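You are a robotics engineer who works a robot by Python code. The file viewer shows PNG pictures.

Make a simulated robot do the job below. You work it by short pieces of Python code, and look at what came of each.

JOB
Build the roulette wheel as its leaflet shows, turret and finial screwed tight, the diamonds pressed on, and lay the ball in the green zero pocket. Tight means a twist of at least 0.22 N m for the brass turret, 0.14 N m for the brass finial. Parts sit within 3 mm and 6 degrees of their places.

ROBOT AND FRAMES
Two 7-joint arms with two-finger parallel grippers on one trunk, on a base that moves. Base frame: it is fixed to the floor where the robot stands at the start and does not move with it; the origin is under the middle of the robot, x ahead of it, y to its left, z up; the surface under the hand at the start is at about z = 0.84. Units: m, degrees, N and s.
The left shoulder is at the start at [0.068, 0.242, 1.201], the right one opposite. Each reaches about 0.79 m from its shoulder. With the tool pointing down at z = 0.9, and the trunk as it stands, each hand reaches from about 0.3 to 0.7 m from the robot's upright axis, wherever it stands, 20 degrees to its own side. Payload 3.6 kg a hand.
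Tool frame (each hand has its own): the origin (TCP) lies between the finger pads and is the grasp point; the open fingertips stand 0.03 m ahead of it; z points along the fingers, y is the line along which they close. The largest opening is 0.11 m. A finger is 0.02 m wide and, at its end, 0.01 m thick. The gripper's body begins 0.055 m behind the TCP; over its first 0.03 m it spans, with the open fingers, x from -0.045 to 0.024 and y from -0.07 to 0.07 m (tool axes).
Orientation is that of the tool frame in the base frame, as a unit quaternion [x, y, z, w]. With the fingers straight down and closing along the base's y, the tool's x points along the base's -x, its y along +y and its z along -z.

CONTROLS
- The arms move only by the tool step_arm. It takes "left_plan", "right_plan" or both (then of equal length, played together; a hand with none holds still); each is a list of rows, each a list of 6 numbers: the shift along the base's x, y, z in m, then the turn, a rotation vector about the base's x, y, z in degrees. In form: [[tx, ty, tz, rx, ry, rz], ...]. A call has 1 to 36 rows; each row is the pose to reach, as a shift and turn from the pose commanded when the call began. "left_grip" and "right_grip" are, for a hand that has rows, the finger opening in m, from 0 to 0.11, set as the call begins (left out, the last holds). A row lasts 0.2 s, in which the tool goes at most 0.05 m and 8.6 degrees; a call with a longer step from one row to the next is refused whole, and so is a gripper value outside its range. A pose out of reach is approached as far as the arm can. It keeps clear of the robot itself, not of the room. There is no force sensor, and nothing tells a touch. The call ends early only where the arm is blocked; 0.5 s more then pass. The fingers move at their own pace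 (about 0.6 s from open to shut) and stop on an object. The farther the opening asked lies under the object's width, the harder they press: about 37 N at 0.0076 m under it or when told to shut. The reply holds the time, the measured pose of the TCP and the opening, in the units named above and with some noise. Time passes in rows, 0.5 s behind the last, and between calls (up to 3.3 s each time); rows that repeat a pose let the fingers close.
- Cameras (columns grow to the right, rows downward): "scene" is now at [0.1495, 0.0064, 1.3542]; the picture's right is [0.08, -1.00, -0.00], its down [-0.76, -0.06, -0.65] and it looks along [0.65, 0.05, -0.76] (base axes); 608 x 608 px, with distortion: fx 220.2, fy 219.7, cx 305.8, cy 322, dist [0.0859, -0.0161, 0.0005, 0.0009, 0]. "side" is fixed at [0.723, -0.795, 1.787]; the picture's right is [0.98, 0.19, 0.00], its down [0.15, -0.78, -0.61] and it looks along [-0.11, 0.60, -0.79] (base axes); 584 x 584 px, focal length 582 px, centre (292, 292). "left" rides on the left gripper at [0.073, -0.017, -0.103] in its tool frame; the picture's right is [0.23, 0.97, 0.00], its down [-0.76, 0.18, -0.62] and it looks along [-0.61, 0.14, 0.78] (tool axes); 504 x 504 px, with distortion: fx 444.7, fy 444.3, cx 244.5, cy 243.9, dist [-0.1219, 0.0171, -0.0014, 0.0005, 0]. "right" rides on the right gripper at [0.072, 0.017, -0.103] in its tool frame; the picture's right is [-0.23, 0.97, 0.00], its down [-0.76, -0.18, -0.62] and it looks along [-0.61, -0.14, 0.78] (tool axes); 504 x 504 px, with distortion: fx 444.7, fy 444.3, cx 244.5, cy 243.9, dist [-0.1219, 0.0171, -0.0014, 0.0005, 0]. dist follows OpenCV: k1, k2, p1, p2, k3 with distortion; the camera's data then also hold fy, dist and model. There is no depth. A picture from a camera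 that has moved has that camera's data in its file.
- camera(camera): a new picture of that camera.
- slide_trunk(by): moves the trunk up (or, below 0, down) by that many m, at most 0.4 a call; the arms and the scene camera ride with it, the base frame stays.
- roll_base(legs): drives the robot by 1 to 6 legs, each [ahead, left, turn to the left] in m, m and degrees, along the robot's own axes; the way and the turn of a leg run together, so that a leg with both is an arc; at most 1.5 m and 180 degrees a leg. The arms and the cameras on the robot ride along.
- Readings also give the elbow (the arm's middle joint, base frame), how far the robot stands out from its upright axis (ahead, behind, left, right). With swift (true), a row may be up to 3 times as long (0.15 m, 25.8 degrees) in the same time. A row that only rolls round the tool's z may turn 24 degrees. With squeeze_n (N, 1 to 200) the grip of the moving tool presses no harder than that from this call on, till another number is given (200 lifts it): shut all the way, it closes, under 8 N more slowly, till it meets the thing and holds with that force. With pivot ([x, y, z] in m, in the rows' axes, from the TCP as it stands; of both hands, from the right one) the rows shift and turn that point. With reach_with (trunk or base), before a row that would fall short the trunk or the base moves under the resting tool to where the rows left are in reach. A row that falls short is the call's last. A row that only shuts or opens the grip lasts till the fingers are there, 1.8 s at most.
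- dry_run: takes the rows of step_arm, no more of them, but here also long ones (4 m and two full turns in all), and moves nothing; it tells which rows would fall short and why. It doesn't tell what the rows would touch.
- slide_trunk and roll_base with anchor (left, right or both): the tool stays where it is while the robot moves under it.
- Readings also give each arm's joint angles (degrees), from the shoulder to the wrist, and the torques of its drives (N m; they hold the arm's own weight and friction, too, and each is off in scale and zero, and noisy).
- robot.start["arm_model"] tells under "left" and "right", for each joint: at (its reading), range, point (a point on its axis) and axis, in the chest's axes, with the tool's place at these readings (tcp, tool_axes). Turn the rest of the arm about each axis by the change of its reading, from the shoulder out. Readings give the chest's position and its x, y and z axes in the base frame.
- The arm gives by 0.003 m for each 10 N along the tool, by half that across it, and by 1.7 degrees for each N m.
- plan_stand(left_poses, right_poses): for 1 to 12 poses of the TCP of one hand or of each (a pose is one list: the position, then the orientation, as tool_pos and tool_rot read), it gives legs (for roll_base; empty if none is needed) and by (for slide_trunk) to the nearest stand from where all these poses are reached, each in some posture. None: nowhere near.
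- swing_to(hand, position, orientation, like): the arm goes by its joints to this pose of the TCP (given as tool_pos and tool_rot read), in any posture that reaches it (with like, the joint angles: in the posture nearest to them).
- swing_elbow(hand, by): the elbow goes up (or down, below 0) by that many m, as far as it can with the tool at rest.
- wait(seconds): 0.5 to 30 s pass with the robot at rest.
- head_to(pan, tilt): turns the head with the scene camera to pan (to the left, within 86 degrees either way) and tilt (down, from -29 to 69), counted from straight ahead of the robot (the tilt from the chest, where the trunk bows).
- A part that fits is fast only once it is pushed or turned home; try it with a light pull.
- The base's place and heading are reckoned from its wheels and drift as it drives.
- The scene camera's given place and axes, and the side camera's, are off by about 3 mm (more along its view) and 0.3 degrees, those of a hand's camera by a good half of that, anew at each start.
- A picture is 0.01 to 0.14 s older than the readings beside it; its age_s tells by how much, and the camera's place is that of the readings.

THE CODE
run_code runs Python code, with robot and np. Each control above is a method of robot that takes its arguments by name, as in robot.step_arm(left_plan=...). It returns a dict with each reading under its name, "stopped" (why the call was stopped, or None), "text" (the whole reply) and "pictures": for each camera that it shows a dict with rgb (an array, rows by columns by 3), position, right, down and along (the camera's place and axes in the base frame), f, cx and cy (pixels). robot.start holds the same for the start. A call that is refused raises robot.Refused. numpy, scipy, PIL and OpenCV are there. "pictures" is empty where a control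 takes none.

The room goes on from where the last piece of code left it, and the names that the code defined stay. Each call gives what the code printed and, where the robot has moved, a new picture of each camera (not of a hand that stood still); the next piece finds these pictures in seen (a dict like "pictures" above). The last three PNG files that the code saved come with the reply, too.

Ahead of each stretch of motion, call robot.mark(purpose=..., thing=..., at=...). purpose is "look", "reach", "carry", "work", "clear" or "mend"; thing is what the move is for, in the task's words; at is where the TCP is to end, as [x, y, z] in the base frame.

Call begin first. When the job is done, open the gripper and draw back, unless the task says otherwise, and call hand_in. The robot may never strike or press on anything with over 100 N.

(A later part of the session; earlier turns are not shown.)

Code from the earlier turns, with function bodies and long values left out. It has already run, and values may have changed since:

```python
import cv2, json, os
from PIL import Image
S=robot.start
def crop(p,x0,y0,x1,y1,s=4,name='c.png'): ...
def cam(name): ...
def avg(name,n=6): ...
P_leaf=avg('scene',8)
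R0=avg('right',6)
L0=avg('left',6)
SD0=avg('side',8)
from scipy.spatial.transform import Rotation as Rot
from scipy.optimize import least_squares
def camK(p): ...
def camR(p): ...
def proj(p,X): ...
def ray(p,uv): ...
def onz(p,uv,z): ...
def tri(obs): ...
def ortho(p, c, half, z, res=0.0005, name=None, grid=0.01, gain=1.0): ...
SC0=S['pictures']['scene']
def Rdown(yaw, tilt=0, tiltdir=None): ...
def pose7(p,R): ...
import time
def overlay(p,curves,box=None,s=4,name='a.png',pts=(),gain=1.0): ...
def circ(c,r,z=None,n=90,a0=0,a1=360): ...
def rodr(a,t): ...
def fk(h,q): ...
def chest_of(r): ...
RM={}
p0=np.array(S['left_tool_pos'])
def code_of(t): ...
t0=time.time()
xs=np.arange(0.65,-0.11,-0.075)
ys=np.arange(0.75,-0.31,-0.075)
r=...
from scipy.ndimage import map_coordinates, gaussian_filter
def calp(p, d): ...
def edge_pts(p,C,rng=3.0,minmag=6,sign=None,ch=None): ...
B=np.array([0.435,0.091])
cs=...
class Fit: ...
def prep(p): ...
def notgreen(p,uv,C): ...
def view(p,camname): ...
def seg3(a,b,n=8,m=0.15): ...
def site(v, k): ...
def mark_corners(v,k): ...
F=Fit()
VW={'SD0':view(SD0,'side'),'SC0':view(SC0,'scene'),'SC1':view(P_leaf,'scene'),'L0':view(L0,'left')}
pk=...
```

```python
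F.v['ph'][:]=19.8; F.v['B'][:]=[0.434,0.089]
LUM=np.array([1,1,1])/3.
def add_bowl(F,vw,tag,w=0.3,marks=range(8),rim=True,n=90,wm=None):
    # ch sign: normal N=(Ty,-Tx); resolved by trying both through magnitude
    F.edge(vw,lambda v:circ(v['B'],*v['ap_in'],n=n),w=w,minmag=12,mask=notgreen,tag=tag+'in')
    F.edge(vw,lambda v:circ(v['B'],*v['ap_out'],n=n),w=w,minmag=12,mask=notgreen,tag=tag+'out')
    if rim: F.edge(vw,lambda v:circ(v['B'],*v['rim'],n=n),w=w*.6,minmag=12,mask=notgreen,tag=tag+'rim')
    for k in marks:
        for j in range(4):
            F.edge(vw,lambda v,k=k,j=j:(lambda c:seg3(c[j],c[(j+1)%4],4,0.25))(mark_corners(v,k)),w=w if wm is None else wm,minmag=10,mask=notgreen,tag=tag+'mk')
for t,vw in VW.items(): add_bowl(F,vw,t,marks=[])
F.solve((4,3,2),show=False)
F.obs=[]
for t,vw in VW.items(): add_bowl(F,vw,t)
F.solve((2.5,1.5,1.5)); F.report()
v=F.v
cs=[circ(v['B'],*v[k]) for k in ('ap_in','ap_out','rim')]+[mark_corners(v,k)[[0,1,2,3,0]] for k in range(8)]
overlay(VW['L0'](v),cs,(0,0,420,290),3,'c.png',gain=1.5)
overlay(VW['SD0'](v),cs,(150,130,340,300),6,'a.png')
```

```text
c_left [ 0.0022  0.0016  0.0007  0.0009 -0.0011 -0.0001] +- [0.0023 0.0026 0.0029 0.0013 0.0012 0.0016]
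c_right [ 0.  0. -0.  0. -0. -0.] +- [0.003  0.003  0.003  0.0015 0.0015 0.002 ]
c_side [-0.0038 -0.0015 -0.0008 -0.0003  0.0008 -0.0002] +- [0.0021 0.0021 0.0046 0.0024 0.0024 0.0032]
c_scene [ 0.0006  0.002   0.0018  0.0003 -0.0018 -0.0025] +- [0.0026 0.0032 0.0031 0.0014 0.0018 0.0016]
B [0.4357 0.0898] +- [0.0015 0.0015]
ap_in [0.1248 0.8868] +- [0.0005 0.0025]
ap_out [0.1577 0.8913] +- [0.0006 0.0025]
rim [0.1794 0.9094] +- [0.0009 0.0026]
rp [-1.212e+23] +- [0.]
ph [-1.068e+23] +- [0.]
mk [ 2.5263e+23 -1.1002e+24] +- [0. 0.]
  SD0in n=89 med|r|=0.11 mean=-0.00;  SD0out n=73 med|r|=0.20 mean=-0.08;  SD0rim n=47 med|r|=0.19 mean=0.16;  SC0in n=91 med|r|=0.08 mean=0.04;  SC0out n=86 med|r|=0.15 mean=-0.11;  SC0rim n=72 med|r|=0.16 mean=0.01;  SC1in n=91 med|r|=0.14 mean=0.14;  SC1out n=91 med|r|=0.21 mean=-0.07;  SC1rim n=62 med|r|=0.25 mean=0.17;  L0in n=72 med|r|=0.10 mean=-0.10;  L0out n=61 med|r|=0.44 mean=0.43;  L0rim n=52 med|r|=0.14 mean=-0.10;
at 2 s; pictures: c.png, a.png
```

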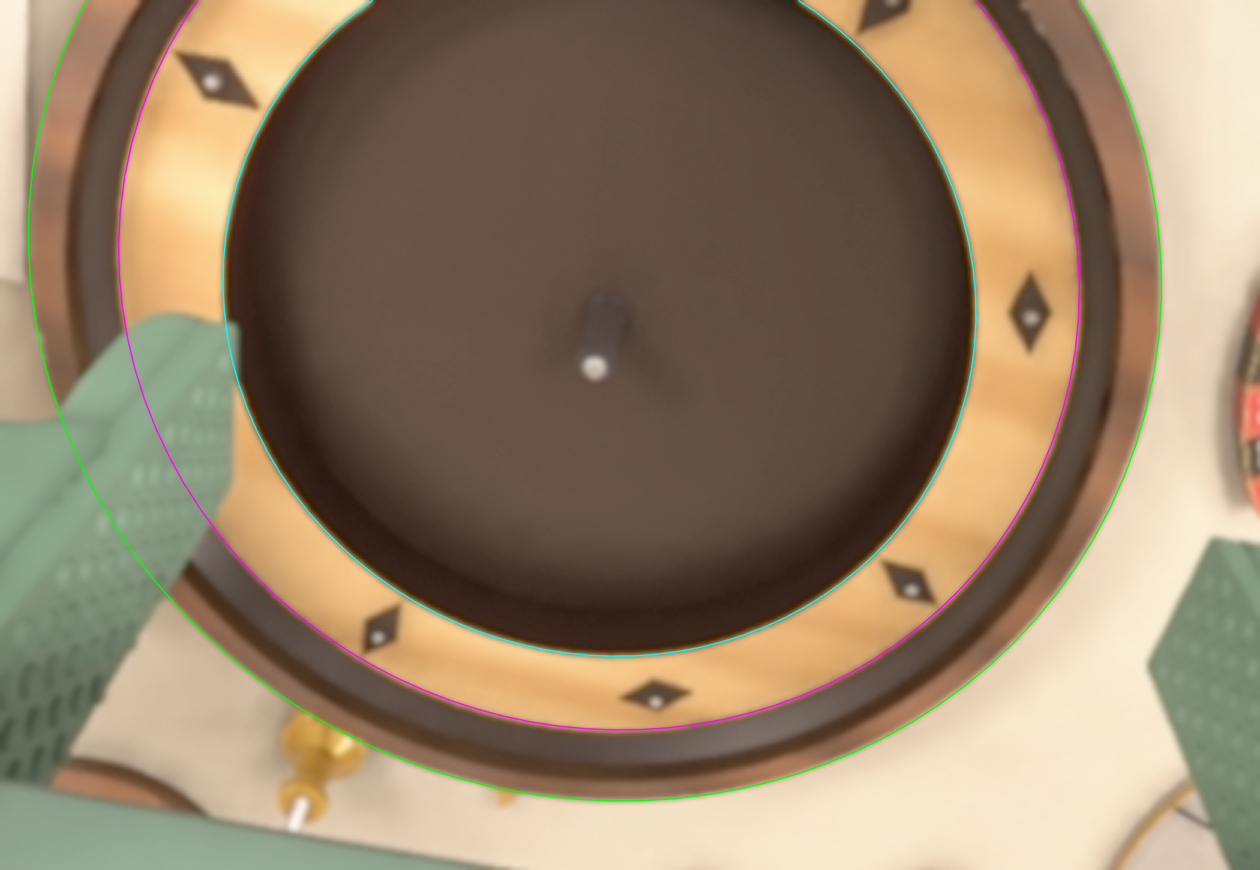

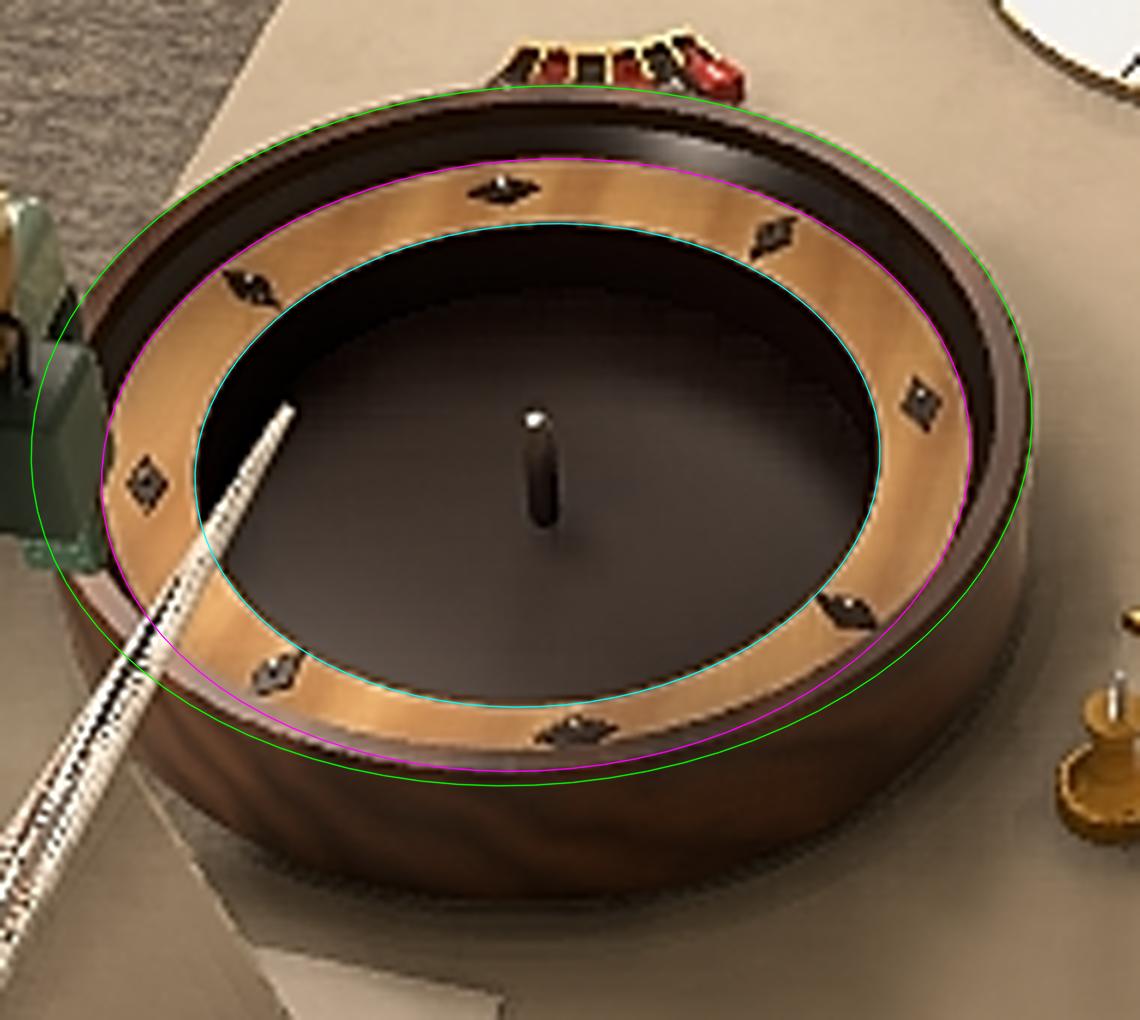

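```python
def _solve(s,rngs=(4,2.5,1.5),show=True,nit=5):
    for rg in rngs:
        s.find(rg); fs=max(0.5,rg/3); x=s.pack(); lam=1e-4
        for it in range(nit):
            r0=s.res(x,fs=fs); J=np.empty((len(r0),len(x)))
            for j in range(len(x)):
                xx=x.copy(); xx[j]+=1e-6; J[:,j]=(s.res(xx,fs=fs)-r0)/1e-6
            H=J.T@J+np.eye(len(x))*1e-4; g=J.T@r0; done=False
            for t in range(6):
                dx=-np.linalg.solve(H+lam*np.diag(np.diag(H)),g); r1=s.res(x+dx,fs=fs)
                if r1@r1<r0@r0: x=x+dx; lam/=5; done=(r0@r0-r1@r1)<0.02; break
                lam=max(lam*10,1e-4)
            else: done=True
            if done: break
        s.unpack(x)
    s.cov=np.linalg.inv(H); sd=np.sqrt(np.diag(s.cov)); i=0; s.sd={}
    for n in s.free:
        k=len(s.v[n]); s.sd[n]=sd[i:i+k]; i+=k
        if show is True or (show and n in show): print(n,s.v[n],'+-',s.sd[n])
    return s.v
Fit.solve=_solve
F.par('rp',[0.141]);F.par('ph',[19.9]);F.par('mk',[0.0145,0.007])
F.solve((2,1.5),show=('B','ap_in','ap_out','rim','rp','ph','mk')); F.report()
v=F.v
VW['R0']=view(R0,'right')
W_={k:f(v) for k,f in VW.items()}
print('spindle',tri([(W_['SD0'],(150+535.5/6-.5,130+420.5/6-.5)),(W_['L0'],(595/3-.5,368/3-.5)),(W_['SC0'],(190+548/6-.5,290+379/6-.5))]))
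print('spindle foot', [ (lambda X:X)(onz(W_['SD0'],(150+544/6-.5,130+517/6-.5),z)) for z in (0.85,0.855,0.86)])
print('washer top',tri([(W_['SD0'],(150+875.5/4-.5,30+562/4-.5)),(W_['L0'],(503.5-487/2.5,503.5-497/2.5)),(W_['SC0'],(190+268/6-.5,290+3/6-.5))]))
print('cross top',tri([(W_['SD0'],(150+669.5/4-.5,260+531/4-.5)),(W_['R0'],(503.5-617/2.5,503.5-585/2.5))]))
crop(SD0,300,80,440,230,8,'a.png'); crop(SC0,110,255,290,335,7,'b.png')
```

```text
B [0.4357 0.09  ] +- [0.0014 0.0012]
ap_in [0.1248 0.8872] +- [0.0005 0.0024]
ap_out [0.1576 0.8918] +- [0.0006 0.0024]
rim [0.1795 0.9094] +- [0.0008 0.0026]
rp [0.1418] +- [0.0006]
ph [19.0163] +- [0.1536]
mk [0.0152 0.0076] +- [0.001  0.0005]
  SD0in n=88 med|r|=0.12 mean=0.00;  SD0out n=75 med|r|=0.24 mean=-0.11;  SD0rim n=46 med|r|=0.20 mean=0.18;  SD0mk n=125 med|r|=0.20 mean=-0.02;  SC0in n=91 med|r|=0.10 mean=0.06;  SC0out n=86 med|r|=0.12 mean=-0.08;  SC0rim n=71 med|r|=0.16 mean=0.02;  SC0mk n=127 med|r|=0.11 mean=-0.01;  SC1in n=91 med|r|=0.13 mean=0.13;  SC1out n=91 med|r|=0.20 mean=-0.10;  SC1rim n=63 med|r|=0.27 mean=0.18;  SC1mk n=128 med|r|=0.14 mean=-0.01;  L0in n=72 med|r|=0.18 mean=-0.18;  L0out n=61 med|r|=0.30 mean=0.27;  L0rim n=52 med|r|=0.15 mean=-0.10;  L0mk n=86 med|r|=0.32 mean=-0.06;
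spindle (array([0.4355, 0.0902, 0.9017]), [array([-0.07,  0.09]), array([ 0.24, -0.29]), array([ 0.02, -0.2 ])])
spindle foot [array([0.4344, 0.0927, 0.85  ]), array([0.4359, 0.0879, 0.855 ]), array([0.4375, 0.0832, 0.86  ])]
washer top (array([0.7012, 0.2958, 0.8531]), [array([ 0.13, -0.24]), array([-0.44,  0.28]), array([-0.06,  0.29])])
cross top (array([ 0.6753, -0.3107,  0.8528]), [array([ 0.47, -0.51]), array([-0.87, -0.52])])
at 2 s; pictures: a.png, b.png
```

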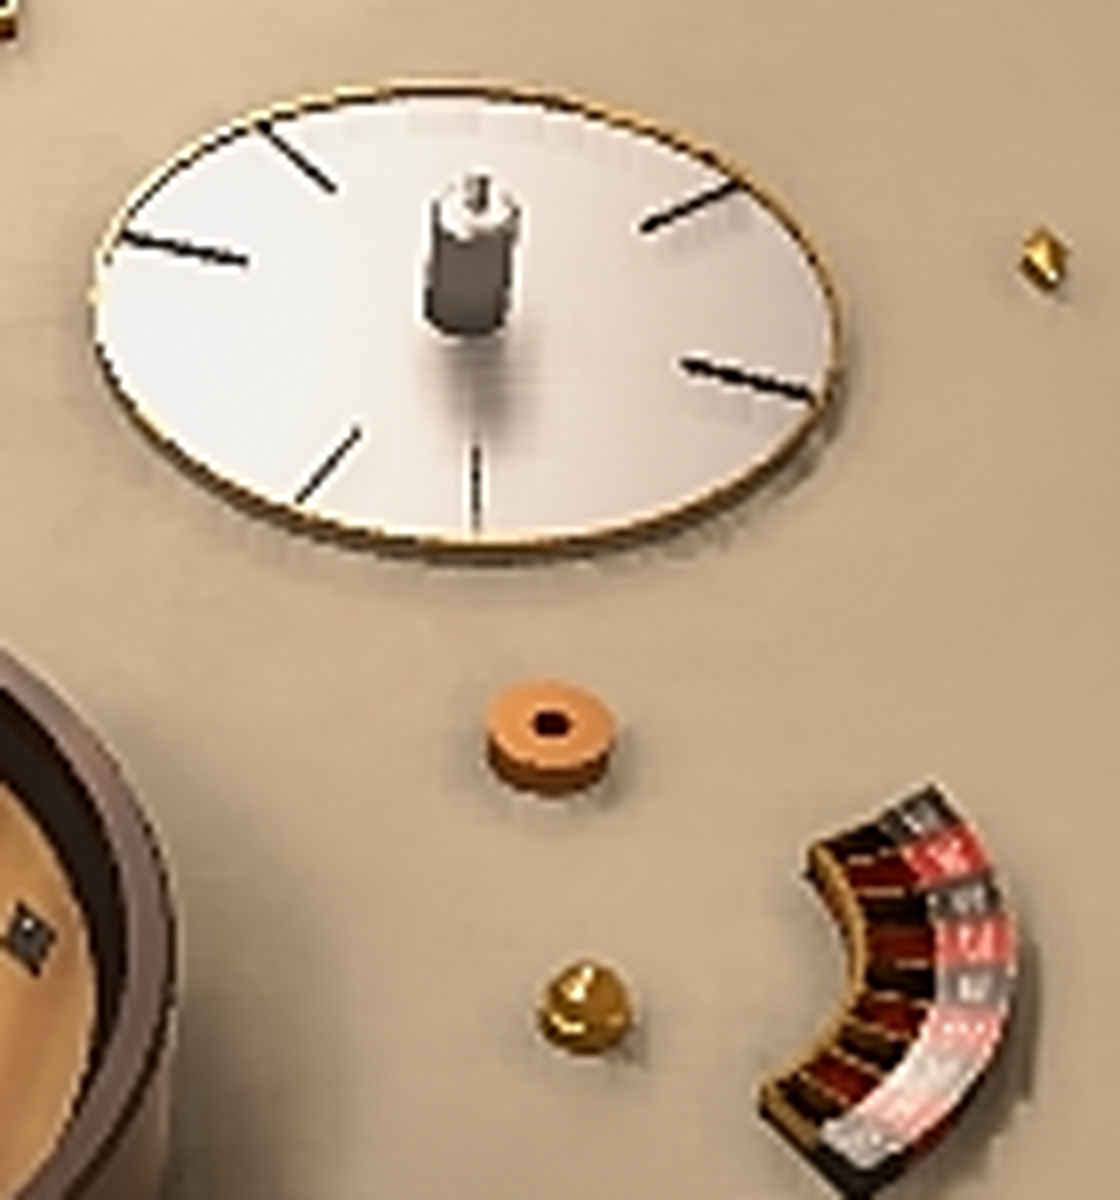

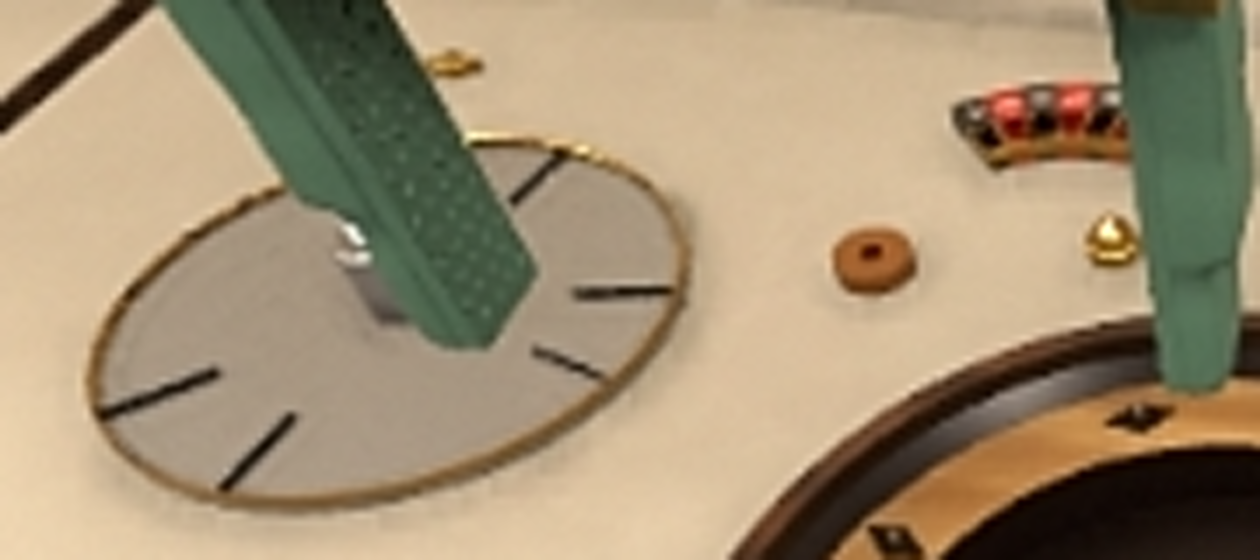

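```python
from scipy.spatial.transform import Slerp
ST={'r':S}
# mount of the hand cameras in the tool frame (as given)
MT={}
for h in ('left','right'):
    p=S['pictures'][h]; Rt=Rot.from_quat(S[h+'_tool_rot']).as_matrix(); 
    MT[h]=(Rt.T@(p['position']-np.array(S[h+'_tool_pos'])),Rt.T@camR(p).T)
    print(h,MT[h][0],MT[h][1].T)
def fakecam(h,pos,R):
    p=dict(S['pictures'][h]); p.pop('_f',None); Rm=R.as_matrix(); p['position']=np.asarray(pos)+Rm@MT[h][0]
    p['right'],p['down'],p['along']=(Rm@MT[h][1]).T; return p
def toolof(h,p):
    Rm=camR(p).T@MT[h][1].T; return p['position']-Rm@MT[h][0],Rot.from_matrix(Rm)
def cur(h):
    r=ST['r']; return np.array(r[h+'_tool_pos']),Rot.from_quat(r[h+'_tool_rot'])
CMD={h:cur(h) for h in ('left','right')}
def yaw_of(R):
    x=R.apply([-1,0,0]); return np.degrees(np.arctan2(x[1],x[0]))
def build(h,wps,v=0.04,w=7.5,rnd=0.03,vend=None,hold=0,start=None):
    """wps: list of (pos,Rot) or (pos,Rot,speed per row). returns absolute poses, one per row"""
    p0,R0_=start if start is not None else CMD[h]
    P=[np.array(p0,float)];Rs=[R0_];V=[]
    for wp in wps:
        P.append(np.array(wp[0],float)); Rs.append(wp[1] if len(wp)>1 and wp[1] is not None else Rs[-1]); V.append(wp[2] if len(wp)>2 else v)
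    # dense path with a cost (rows) per piece
    D=[P[0]];Q=[Rs[0]];cost=[]
    for i in range(len(P)-1):
        dR=(Rs[i+1]*Rs[i].inv()).as_rotvec(); n=60
        c=max(np.linalg.norm(P[i+1]-P[i])/V[i],np.degrees(np.linalg.norm(dR))/w,1e-6)
        for k in range(1,n+1):
            D.append(P[i]+(P[i+1]-P[i])*k/n); Q.append(Rot.from_rotvec(dR*k/n)*Rs[i]); cost.append(c/n)
    D=np.array(D); T=np.r_[0,np.cumsum(cost)]; Q=Rot.concatenate(Q); sl=Slerp(T,Q)
    # smooth in time: a moving average over about 1.6 rows rounds the corners and eases both ends
    win=1.6 if rnd else 0.0
    N=max(1,int(np.ceil(T[-1]+win))); out=[]
    for k in range(1,N+1):
        t=k*(T[-1]+win)/N; ts=np.clip(np.linspace(t-win,t,9),0,T[-1])
        pos=np.array([np.interp(ts,T,D[:,j]).mean() for j in range(3)]); out.append((pos,sl(ts).mean()))
    out[-1]=(P[-1],Rs[-1])
    return out+[out[-1]]*hold
def rows_of(h,poses):
    p0,R0_=CMD[h]
    return [[float(x) for x in np.r_[p-p0,np.degrees((R*R0_.inv()).as_rotvec())]] for p,R in poses]
def brief(r,hs=('left','right')):
    for h in hs:
        p,R=np.array(r[h+'_tool_pos']),Rot.from_quat(r[h+'_tool_rot'])
        print(h,'pos',p,'yaw %.1f'%yaw_of(R),'z-axis',R.apply([0,0,1]).round(3),'w',r[h+'_gripper_width'],'err mm',((p-CMD[h][0])*1e3).round(1),'\n   q',r[h+'_joint angles'],'tau',r[h+'_joint torques'],'elbow',r[h+'_elbow'])
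    print('t',r['t'],'base',r['robot x, y, heading'],'chest',r['chest position'],'stopped:',r['stopped'])
LOG=[]
def play(plans,grips={},check=True,quiet=False,**kw):
    """plans: {hand: poses}"""
    n=max(len(v) for v in plans.values()); plans={h:list(v)+[v[-1]]*(n-len(v)) for h,v in plans.items()}
    for i in range(0,n,36):
        a={h+'_plan':rows_of(h,v[i:i+36]) for h,v in plans.items()}
        if check:
            t=robot.dry_run(**a)['text']
            if 'every row' not in t: print('NOT MOVED:',t); raise RuntimeError('dry run')
        for h,g in grips.items():
            if g is not None: a[h+'_grip']=float(g)
        r=robot.step_arm(**a,**kw); ST['r']=r; LOG.append({k:v for k,v in r.items() if k!='pictures'})
        for h,v in plans.items(): CMD[h]=v[i:i+36][-1]
        if r['stopped']:
            print('STOPPED',r['stopped']); 
            for h in plans: CMD[h]=cur(h)
            break
    if not quiet: brief(r,plans.keys())
    return r
def go(h,wps,grip=None,v=0.04,w=7.5,hold=0,rnd=1,**kw):
    return play({h:build(h,wps,v=v,w=w,hold=hold,rnd=rnd)},{h:grip},**kw)
def dry(h,wps,**kw):
    ps=build(h,wps,**kw); ps=ps if len(ps)<=36 else [ps[int(i)] for i in np.linspace(0,len(ps)-1,36)]
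    return robot.dry_run(**{h+'_plan':rows_of(h,ps)})['text']
def basepose(r=None):
    r=r or ST['r']; b=r['robot x, y, heading']; return np.array(b,float)
def drive(legs,**kw):
    r=robot.roll_base(legs=legs,**kw); ST['r']=r; LOG.append({k:v for k,v in r.items() if k!='pictures'})
    for h in CMD: CMD[h]=cur(h)
    brief(r); return r
TL=np.array([0.43,-0.117,1.103]);BL=np.array([0.283,-0.113,0.842]);BR=np.array([0.256,-0.523,0.842]);TR=TL+BR-BL
def cell(i,j): 
    a=(j+.5)/5; b=0.14+(i+.5)/3*0.84; return TL+(TR-TL)*a+(BL-TL)*b
pp=fakecam('right',[0.335,-0.39,1.21],Rdown(0,9))
for i in range(3): print([proj(pp,cell(i,j)).round(0).tolist() for j in range(5)])
print(dry('right',[([0.335,-0.39,1.21],Rdown(0,9))]))
```

```text
left [ 0.0722 -0.0182 -0.1032] [[ 0.2259  0.9742 -0.0003]
 [-0.7613  0.1763 -0.624 ]
 [-0.6078  0.1412  0.7814]]
right [ 0.0712  0.0177 -0.1034] [[-0.2288  0.9735  0.0004]
 [-0.7616 -0.1788 -0.6229]
 [-0.6063 -0.1428  0.7823]]
[[604.0, 14.0], [485.0, 26.0], [356.0, 43.0], [226.0, 64.0], [103.0, 87.0]]
[[558.0, -81.0], [447.0, -71.0], [329.0, -56.0], [212.0, -35.0], [101.0, -11.0]]
[[516.0, -157.0], [413.0, -147.0], [307.0, -133.0], [201.0, -113.0], [100.0, -90.0]]
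right hand would fall short: row 4, 5, 6 (row 4: joint 1, 7 at its end (1 is at the shoulder); short by 0.02 m and 1.0 degrees; another posture of the arm reaches the last pose; with reach_with the robot looks for a place from which the rows are in reach)
at 2 s; pictures: scene, side
```

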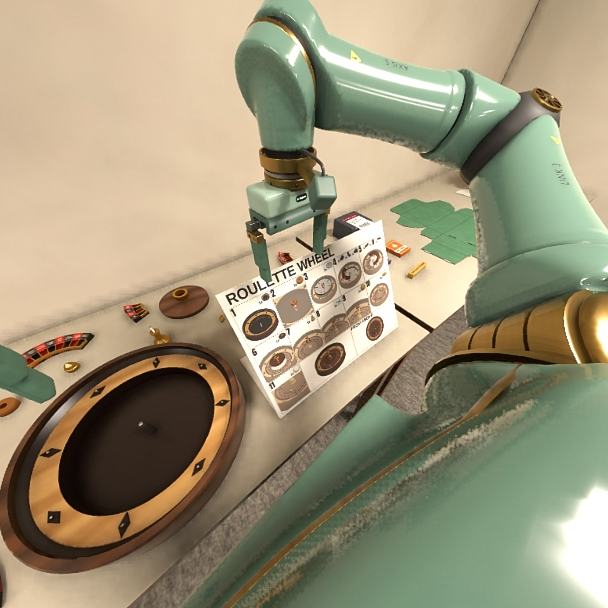

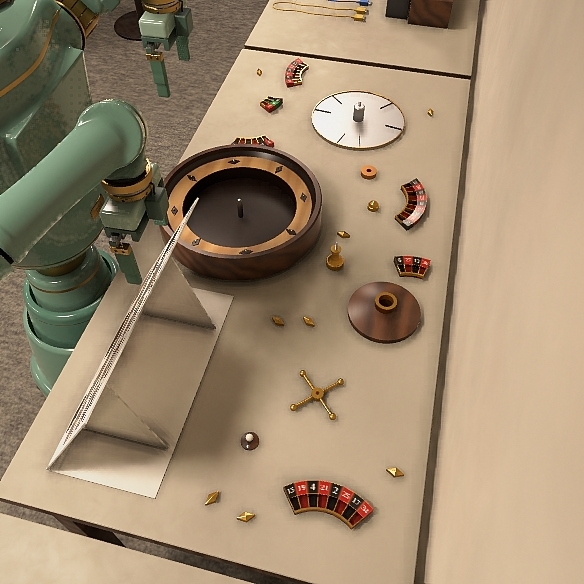

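```python
for pos,yaw,tilt in [([0.33,-0.34,1.19],-25,-8),([0.32,-0.33,1.18],-30,-12),([0.34,-0.35,1.19],-20,-12),([0.31,-0.32,1.17],-35,-5)]:
    pp=fakecam('right',pos,Rdown(yaw,tilt))
    print(pos,yaw,tilt,dry('right',[(pos,Rdown(yaw,tilt))])[:120])
    for i in range(3): print('   ',[proj(pp,cell(i,j)).round(0).astype(int).tolist() for j in range(5)])
```

```text
[0.33, -0.34, 1.19] -25 -8 every row is in reach
    [[568, -13], [441, 63], [320, 136], [214, 201], [125, 257]]
    [[483, -69], [377, -3], [279, 63], [190, 124], [114, 178]]
    [[420, -107], [331, -48], [248, 10], [173, 66], [107, 117]]
[0.32, -0.33, 1.18] -30 -12 every row is in reach
    [[565, 4], [442, 92], [326, 174], [225, 247], [141, 307]]
    [[474, -44], [374, 31], [281, 104], [198, 169], [128, 227]]
    [[408, -76], [325, -10], [248, 54], [179, 113], [118, 167]]
[0.34, -0.35, 1.19] -20 -12 every row is in reach
    [[578, 13], [450, 75], [326, 138], [212, 196], [115, 247]]
    [[497, -42], [391, 13], [288, 68], [195, 121], [112, 169]]
    [[437, -78], [348, -30], [261, 19], [182, 66], [110, 111]]
[0.31, -0.32, 1.17] -35 -5 every row is in reach
    [[571, -33], [443, 72], [327, 166], [232, 244], [155, 306]]
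    [[469, -89], [367, 3], [275, 87], [197, 161], [133, 224]]
    [[396, -126], [312, -45], [236, 31], [171, 100], [116, 160]]
at 2 s; pictures: scene, side
```

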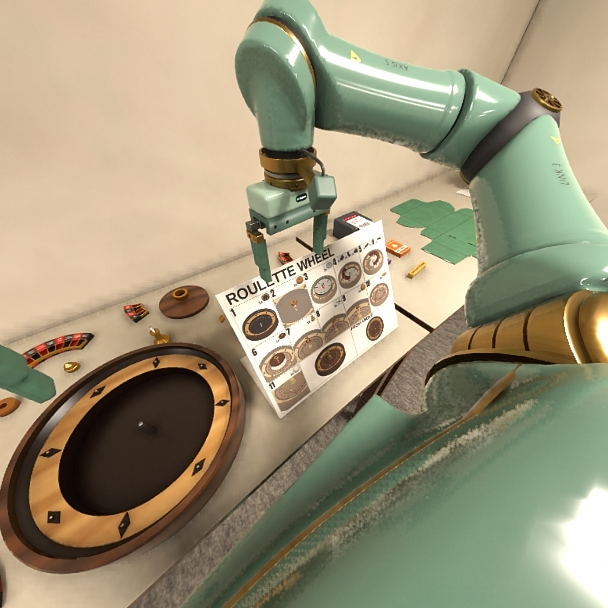

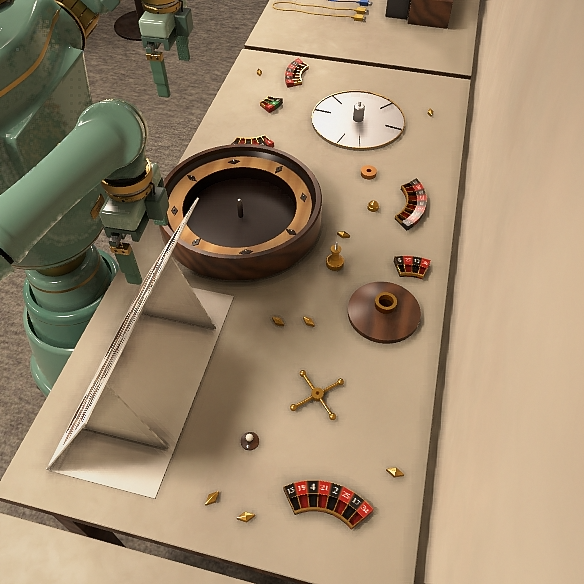

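```python
tgt=[0.335,-0.36,1.19]
robot.mark(purpose="look", thing="leaflet", at=tgt)
r=go('right',[(tgt,Rdown(-20,-12))])
R1=avg('right',4)
Image.fromarray(cv2.resize(R1['rgb'][290::-1,::-1],None,fx=3,fy=3,interpolation=cv2.INTER_CUBIC)).save('a.png')
```

```text
right pos [ 0.3341 -0.3598  1.1903] yaw -19.7 z-axis [-0.194  0.07  -0.979] w 0.1098 err mm [-0.9  0.2  0.3] 
   q [152.5, 72.8, -119.0, 114.5, -112.3, 144.2, -173.0] tau [7.18, -7.44, 6.28, -2.39, 0.03, 0.09, -0.06] elbow [0.1469, -0.5329, 1.2913]
t 3.0 base [-0.001, -0.0023, -0.0] chest [0.0498, -0.0004, 1.2046] stopped: None
at 3 s; pictures: scene, right, side, a.png
```

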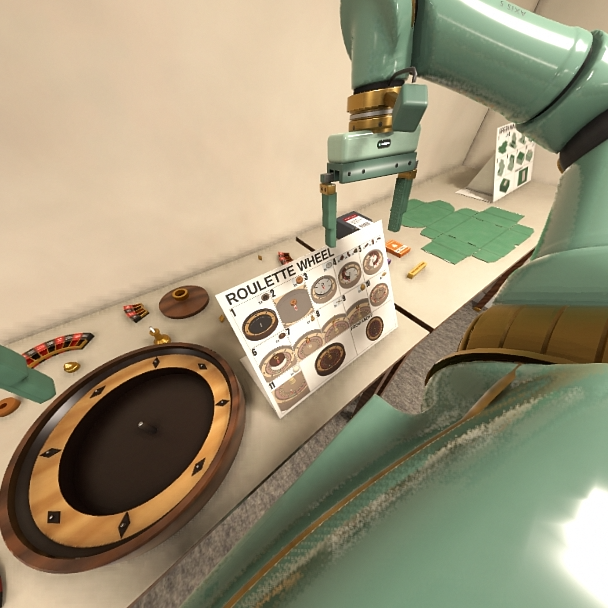

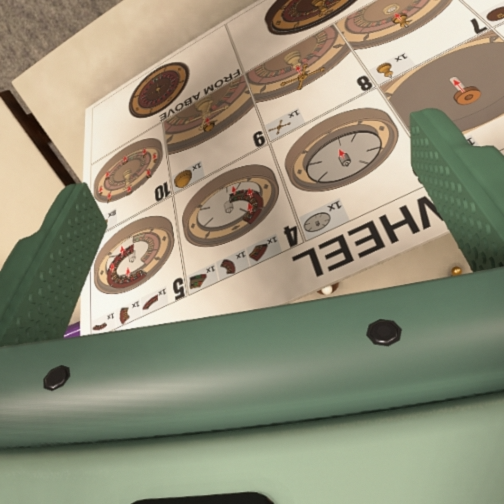

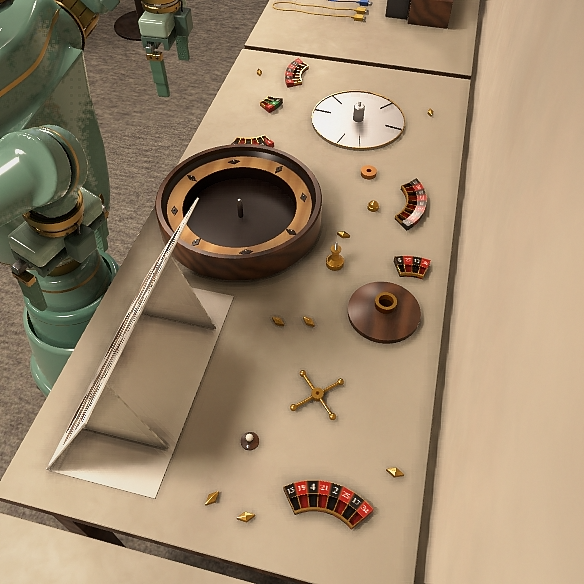

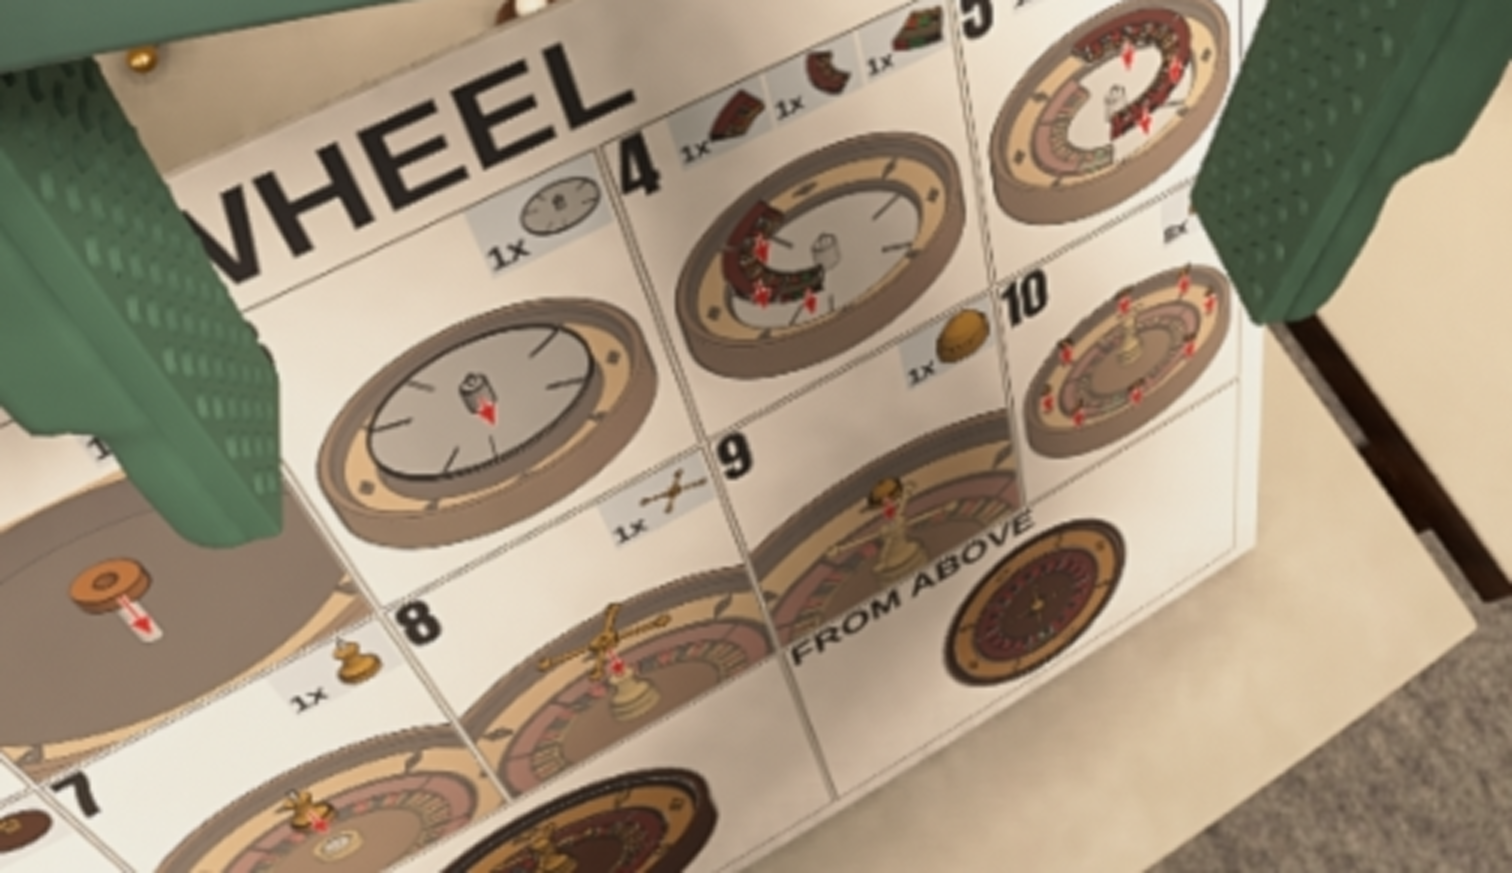

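```python
robot.mark(purpose="reach", thing="washer", at=[0.701,0.296,0.873])
r=robot.head_to(pan=12,tilt=52)
r=drive([[0.075,0.035,0]])
print(dry('left',[([0.675,0.29,0.99],Rdown(0)),([0.701,0.296,0.92],None),([0.701,0.296,0.872],None)]))
```

```text
left pos [0.4065 0.1453 1.2057] yaw 0.1 z-axis [-0.002 -0.    -1.   ] w 0.1101 err mm [0. 0. 0.] 
   q [140.9, 34.4, -97.4, 119.8, 163.5, -107.1, 116.5] tau [8.97, -1.15, 5.77, -3.56, 0.08, -0.03, -0.04] elbow [0.3443, 0.4275, 1.3861]
right pos [ 0.4105 -0.3249  1.1902] yaw -19.8 z-axis [-0.198  0.069 -0.978] w 0.1098 err mm [0. 0. 0.] 
   q [152.6, 72.8, -119.0, 114.5, -112.4, 144.4, -172.8] tau [7.54, -7.15, 6.51, -2.13, 0.12, 0.1, -0.06] elbow [0.2242, -0.4955, 1.2883]
t 6.4 base [0.0732, 0.0343, 0.1] chest [0.1231, 0.0343, 1.2041] stopped: None
every row is in reach
at 6 s; pictures: scene, right, left, side
```

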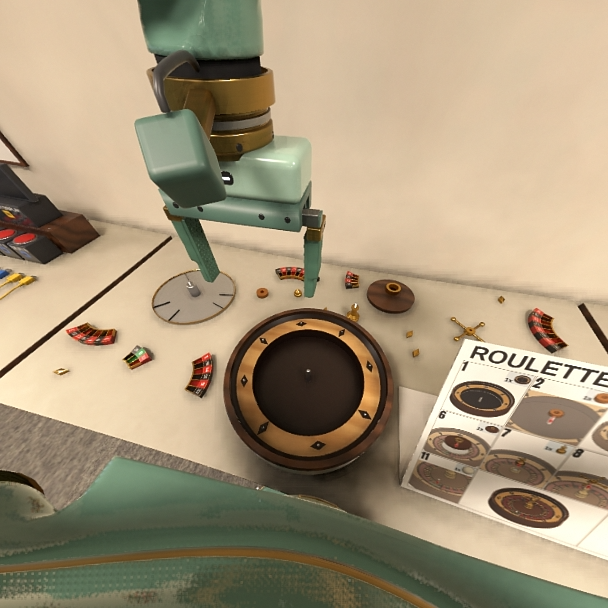

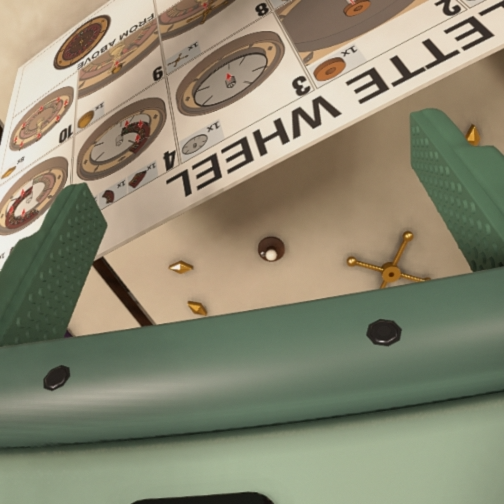

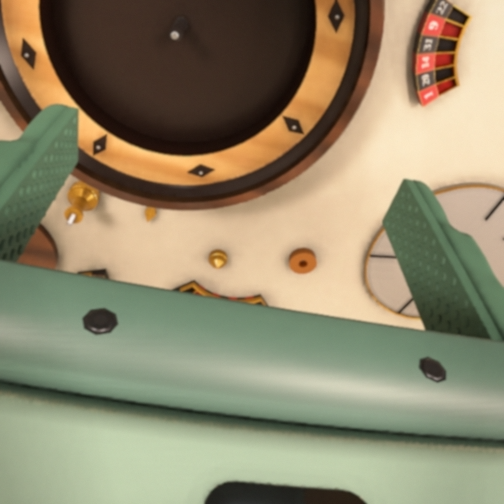

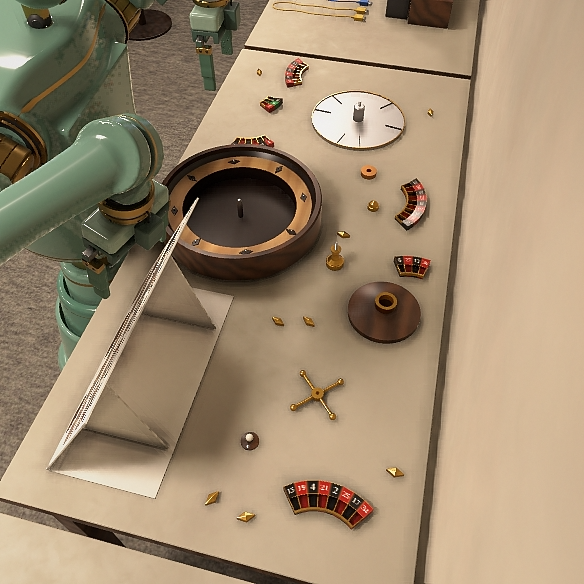

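```python
SCA=avg('scene',6); LA0=avg('left',4); RA0=avg('right',4)
robot.mark(purpose="reach", thing="washer", at=[0.701,0.296,0.873])
r=go('left',[([0.685,0.294,0.965],Rdown(0))],grip=0.06,v=0.045)
LA1=avg('left',4)
Image.fromarray(cv2.resize(LA1['rgb'][:340],None,fx=2.5,fy=2.5,interpolation=cv2.INTER_CUBIC)).save('a.png')
```

```text
left pos [0.6853 0.2942 0.9656] yaw 0.1 z-axis [-0.002 -0.    -1.   ] w 0.0601 err mm [0.3 0.2 0.6] 
   q [96.8, 31.5, -97.8, 61.9, 123.7, -99.2, 60.7] tau [15.58, -0.24, 6.71, -0.97, 0.04, -0.06, -0.09] elbow [0.4238, 0.4109, 1.1945]
t 9.7 base [0.073, 0.0342, 0.1] chest [0.1226, 0.0342, 1.2041] stopped: None
at 10 s; pictures: scene, left, side, a.png
```

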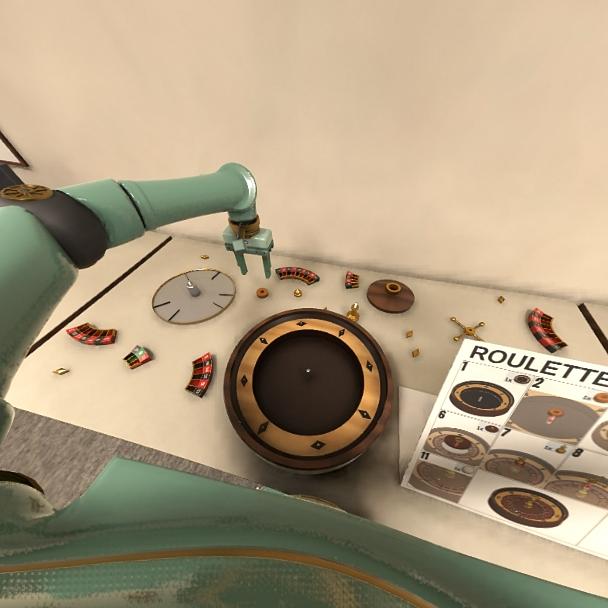

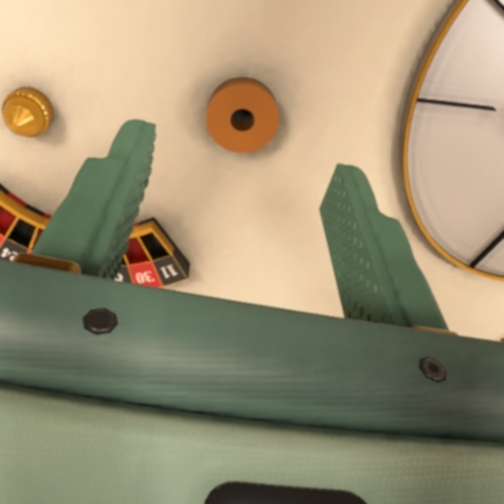

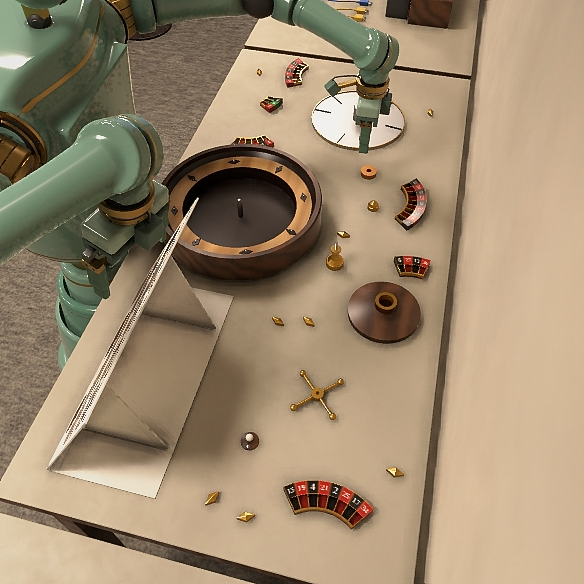

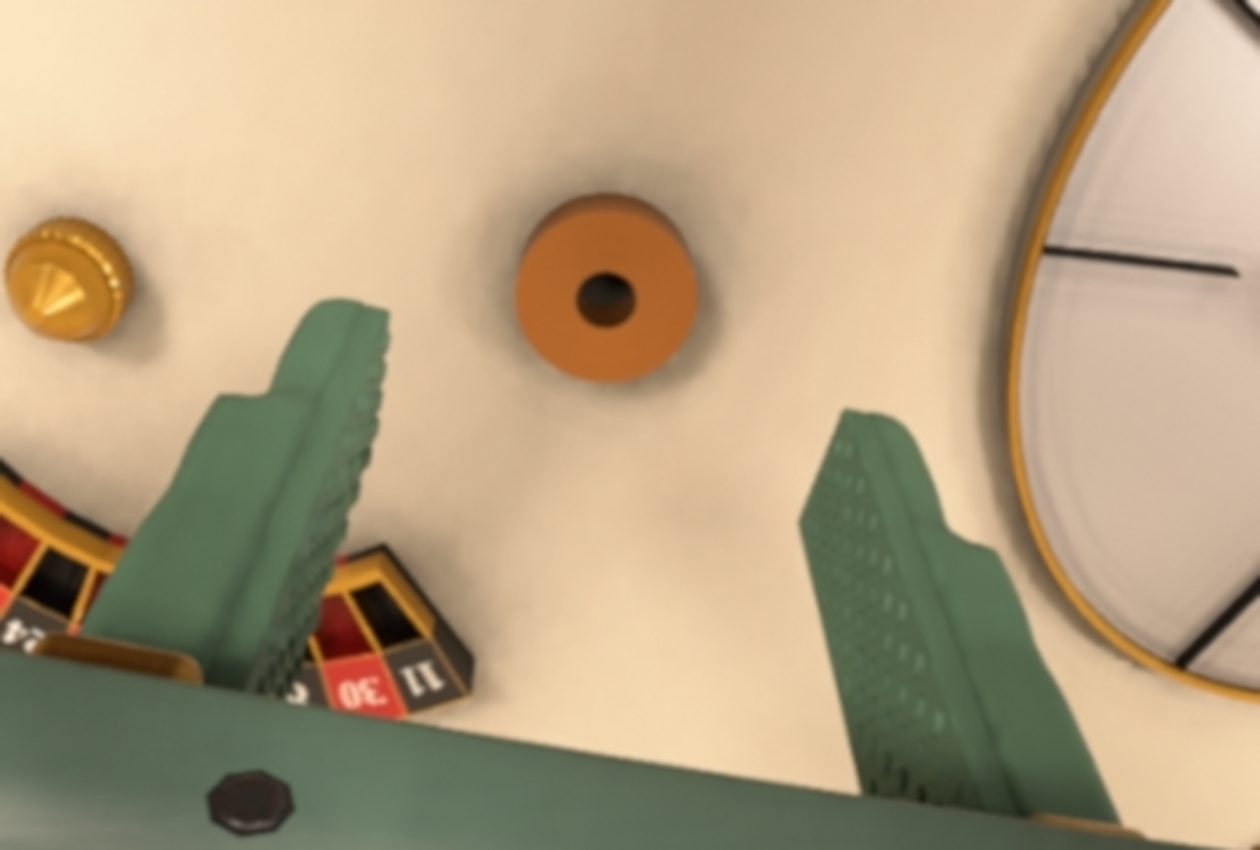

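```python
def drift_p(p,d,b):
    # reported -> world: turn by d[2] (rad) about the robot's place b, then shift
    q=dict(p); Rz=Rot.from_rotvec([0,0,d[2]]).as_matrix(); c=np.array([b[0],b[1],0])
    q['position']=c+Rz@(p['position']-c)+[d[0],d[1],0]
    for k in ('right','down','along'): q[k]=Rz@p[k]
    return q
STAND={'A':basepose()}
def view2(p,camname,stand):
    prep(p); return lambda v: drift_p(calp(p,v['c_'+camname]),v['d_'+stand],STAND[stand])
F.par('d_A',[0,0,0],[0.003,0.003,0.005])
VW['SCA']=view2(SCA,'scene','A');VW['LA0']=view2(LA0,'left','A');VW['LA1']=view2(LA1,'left','A');VW['RA0']=view2(RA0,'right','A');VW['R1']=view(R1,'right')
add_bowl(F,VW['SCA'],'SCA'); add_bowl(F,VW['LA0'],'LA0')
F.solve((3,1.5),show=('d_A','B'))
F.par('wash',[0.7012,0.2958,0.853]);F.par('wr',[0.018,0.0058]);F.par('tab',[0.841])
F.par('rot',[0.652,0.503,0.849]);F.par('rr',[0.1215,0.1185])
v=F.v; W_={k:f(v) for k,f in VW.items()}
cs=[circ(v['wash'],v['wr'][0]),circ(v['wash'],v['wr'][1]),circ(v['wash'],v['wr'][0],v['tab'][0]),circ(v['rot'],v['rr'][0]),circ(v['rot'],v['rr'][1])]
def toolpts(h,p,X):
    t,R=toolof(h,p); return t+R.apply(X)
def fingers(w,hw=0.01):
    return [np.array([[hw,s*w/2,-0.02],[hw,s*w/2,0.03],[-hw,s*w/2,0.03],[-hw,s*w/2,-0.02]]) for s in (1,-1)]
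overlay(calp(LA1,v['c_left']),cs+[toolpts('left',LA1,f) for f in fingers(0.0601)],(100,0,504,300),3.5,'a.png')
overlay(calp(LA0,v['c_left']),cs+[toolpts('left',LA0,f) for f in fingers(0.1101)],(0,80,504,340),3,'b.png')
overlay(W_['SD0'],cs,(300,80,440,190),8,'c.png')
```

```text
B [0.4358 0.0903] +- [0.0013 0.0011]
d_A [ 0.0011 -0.0001 -0.001 ] +- [0.0004 0.0009 0.0023]
at 10 s; pictures: a.png, b.png, c.png
```

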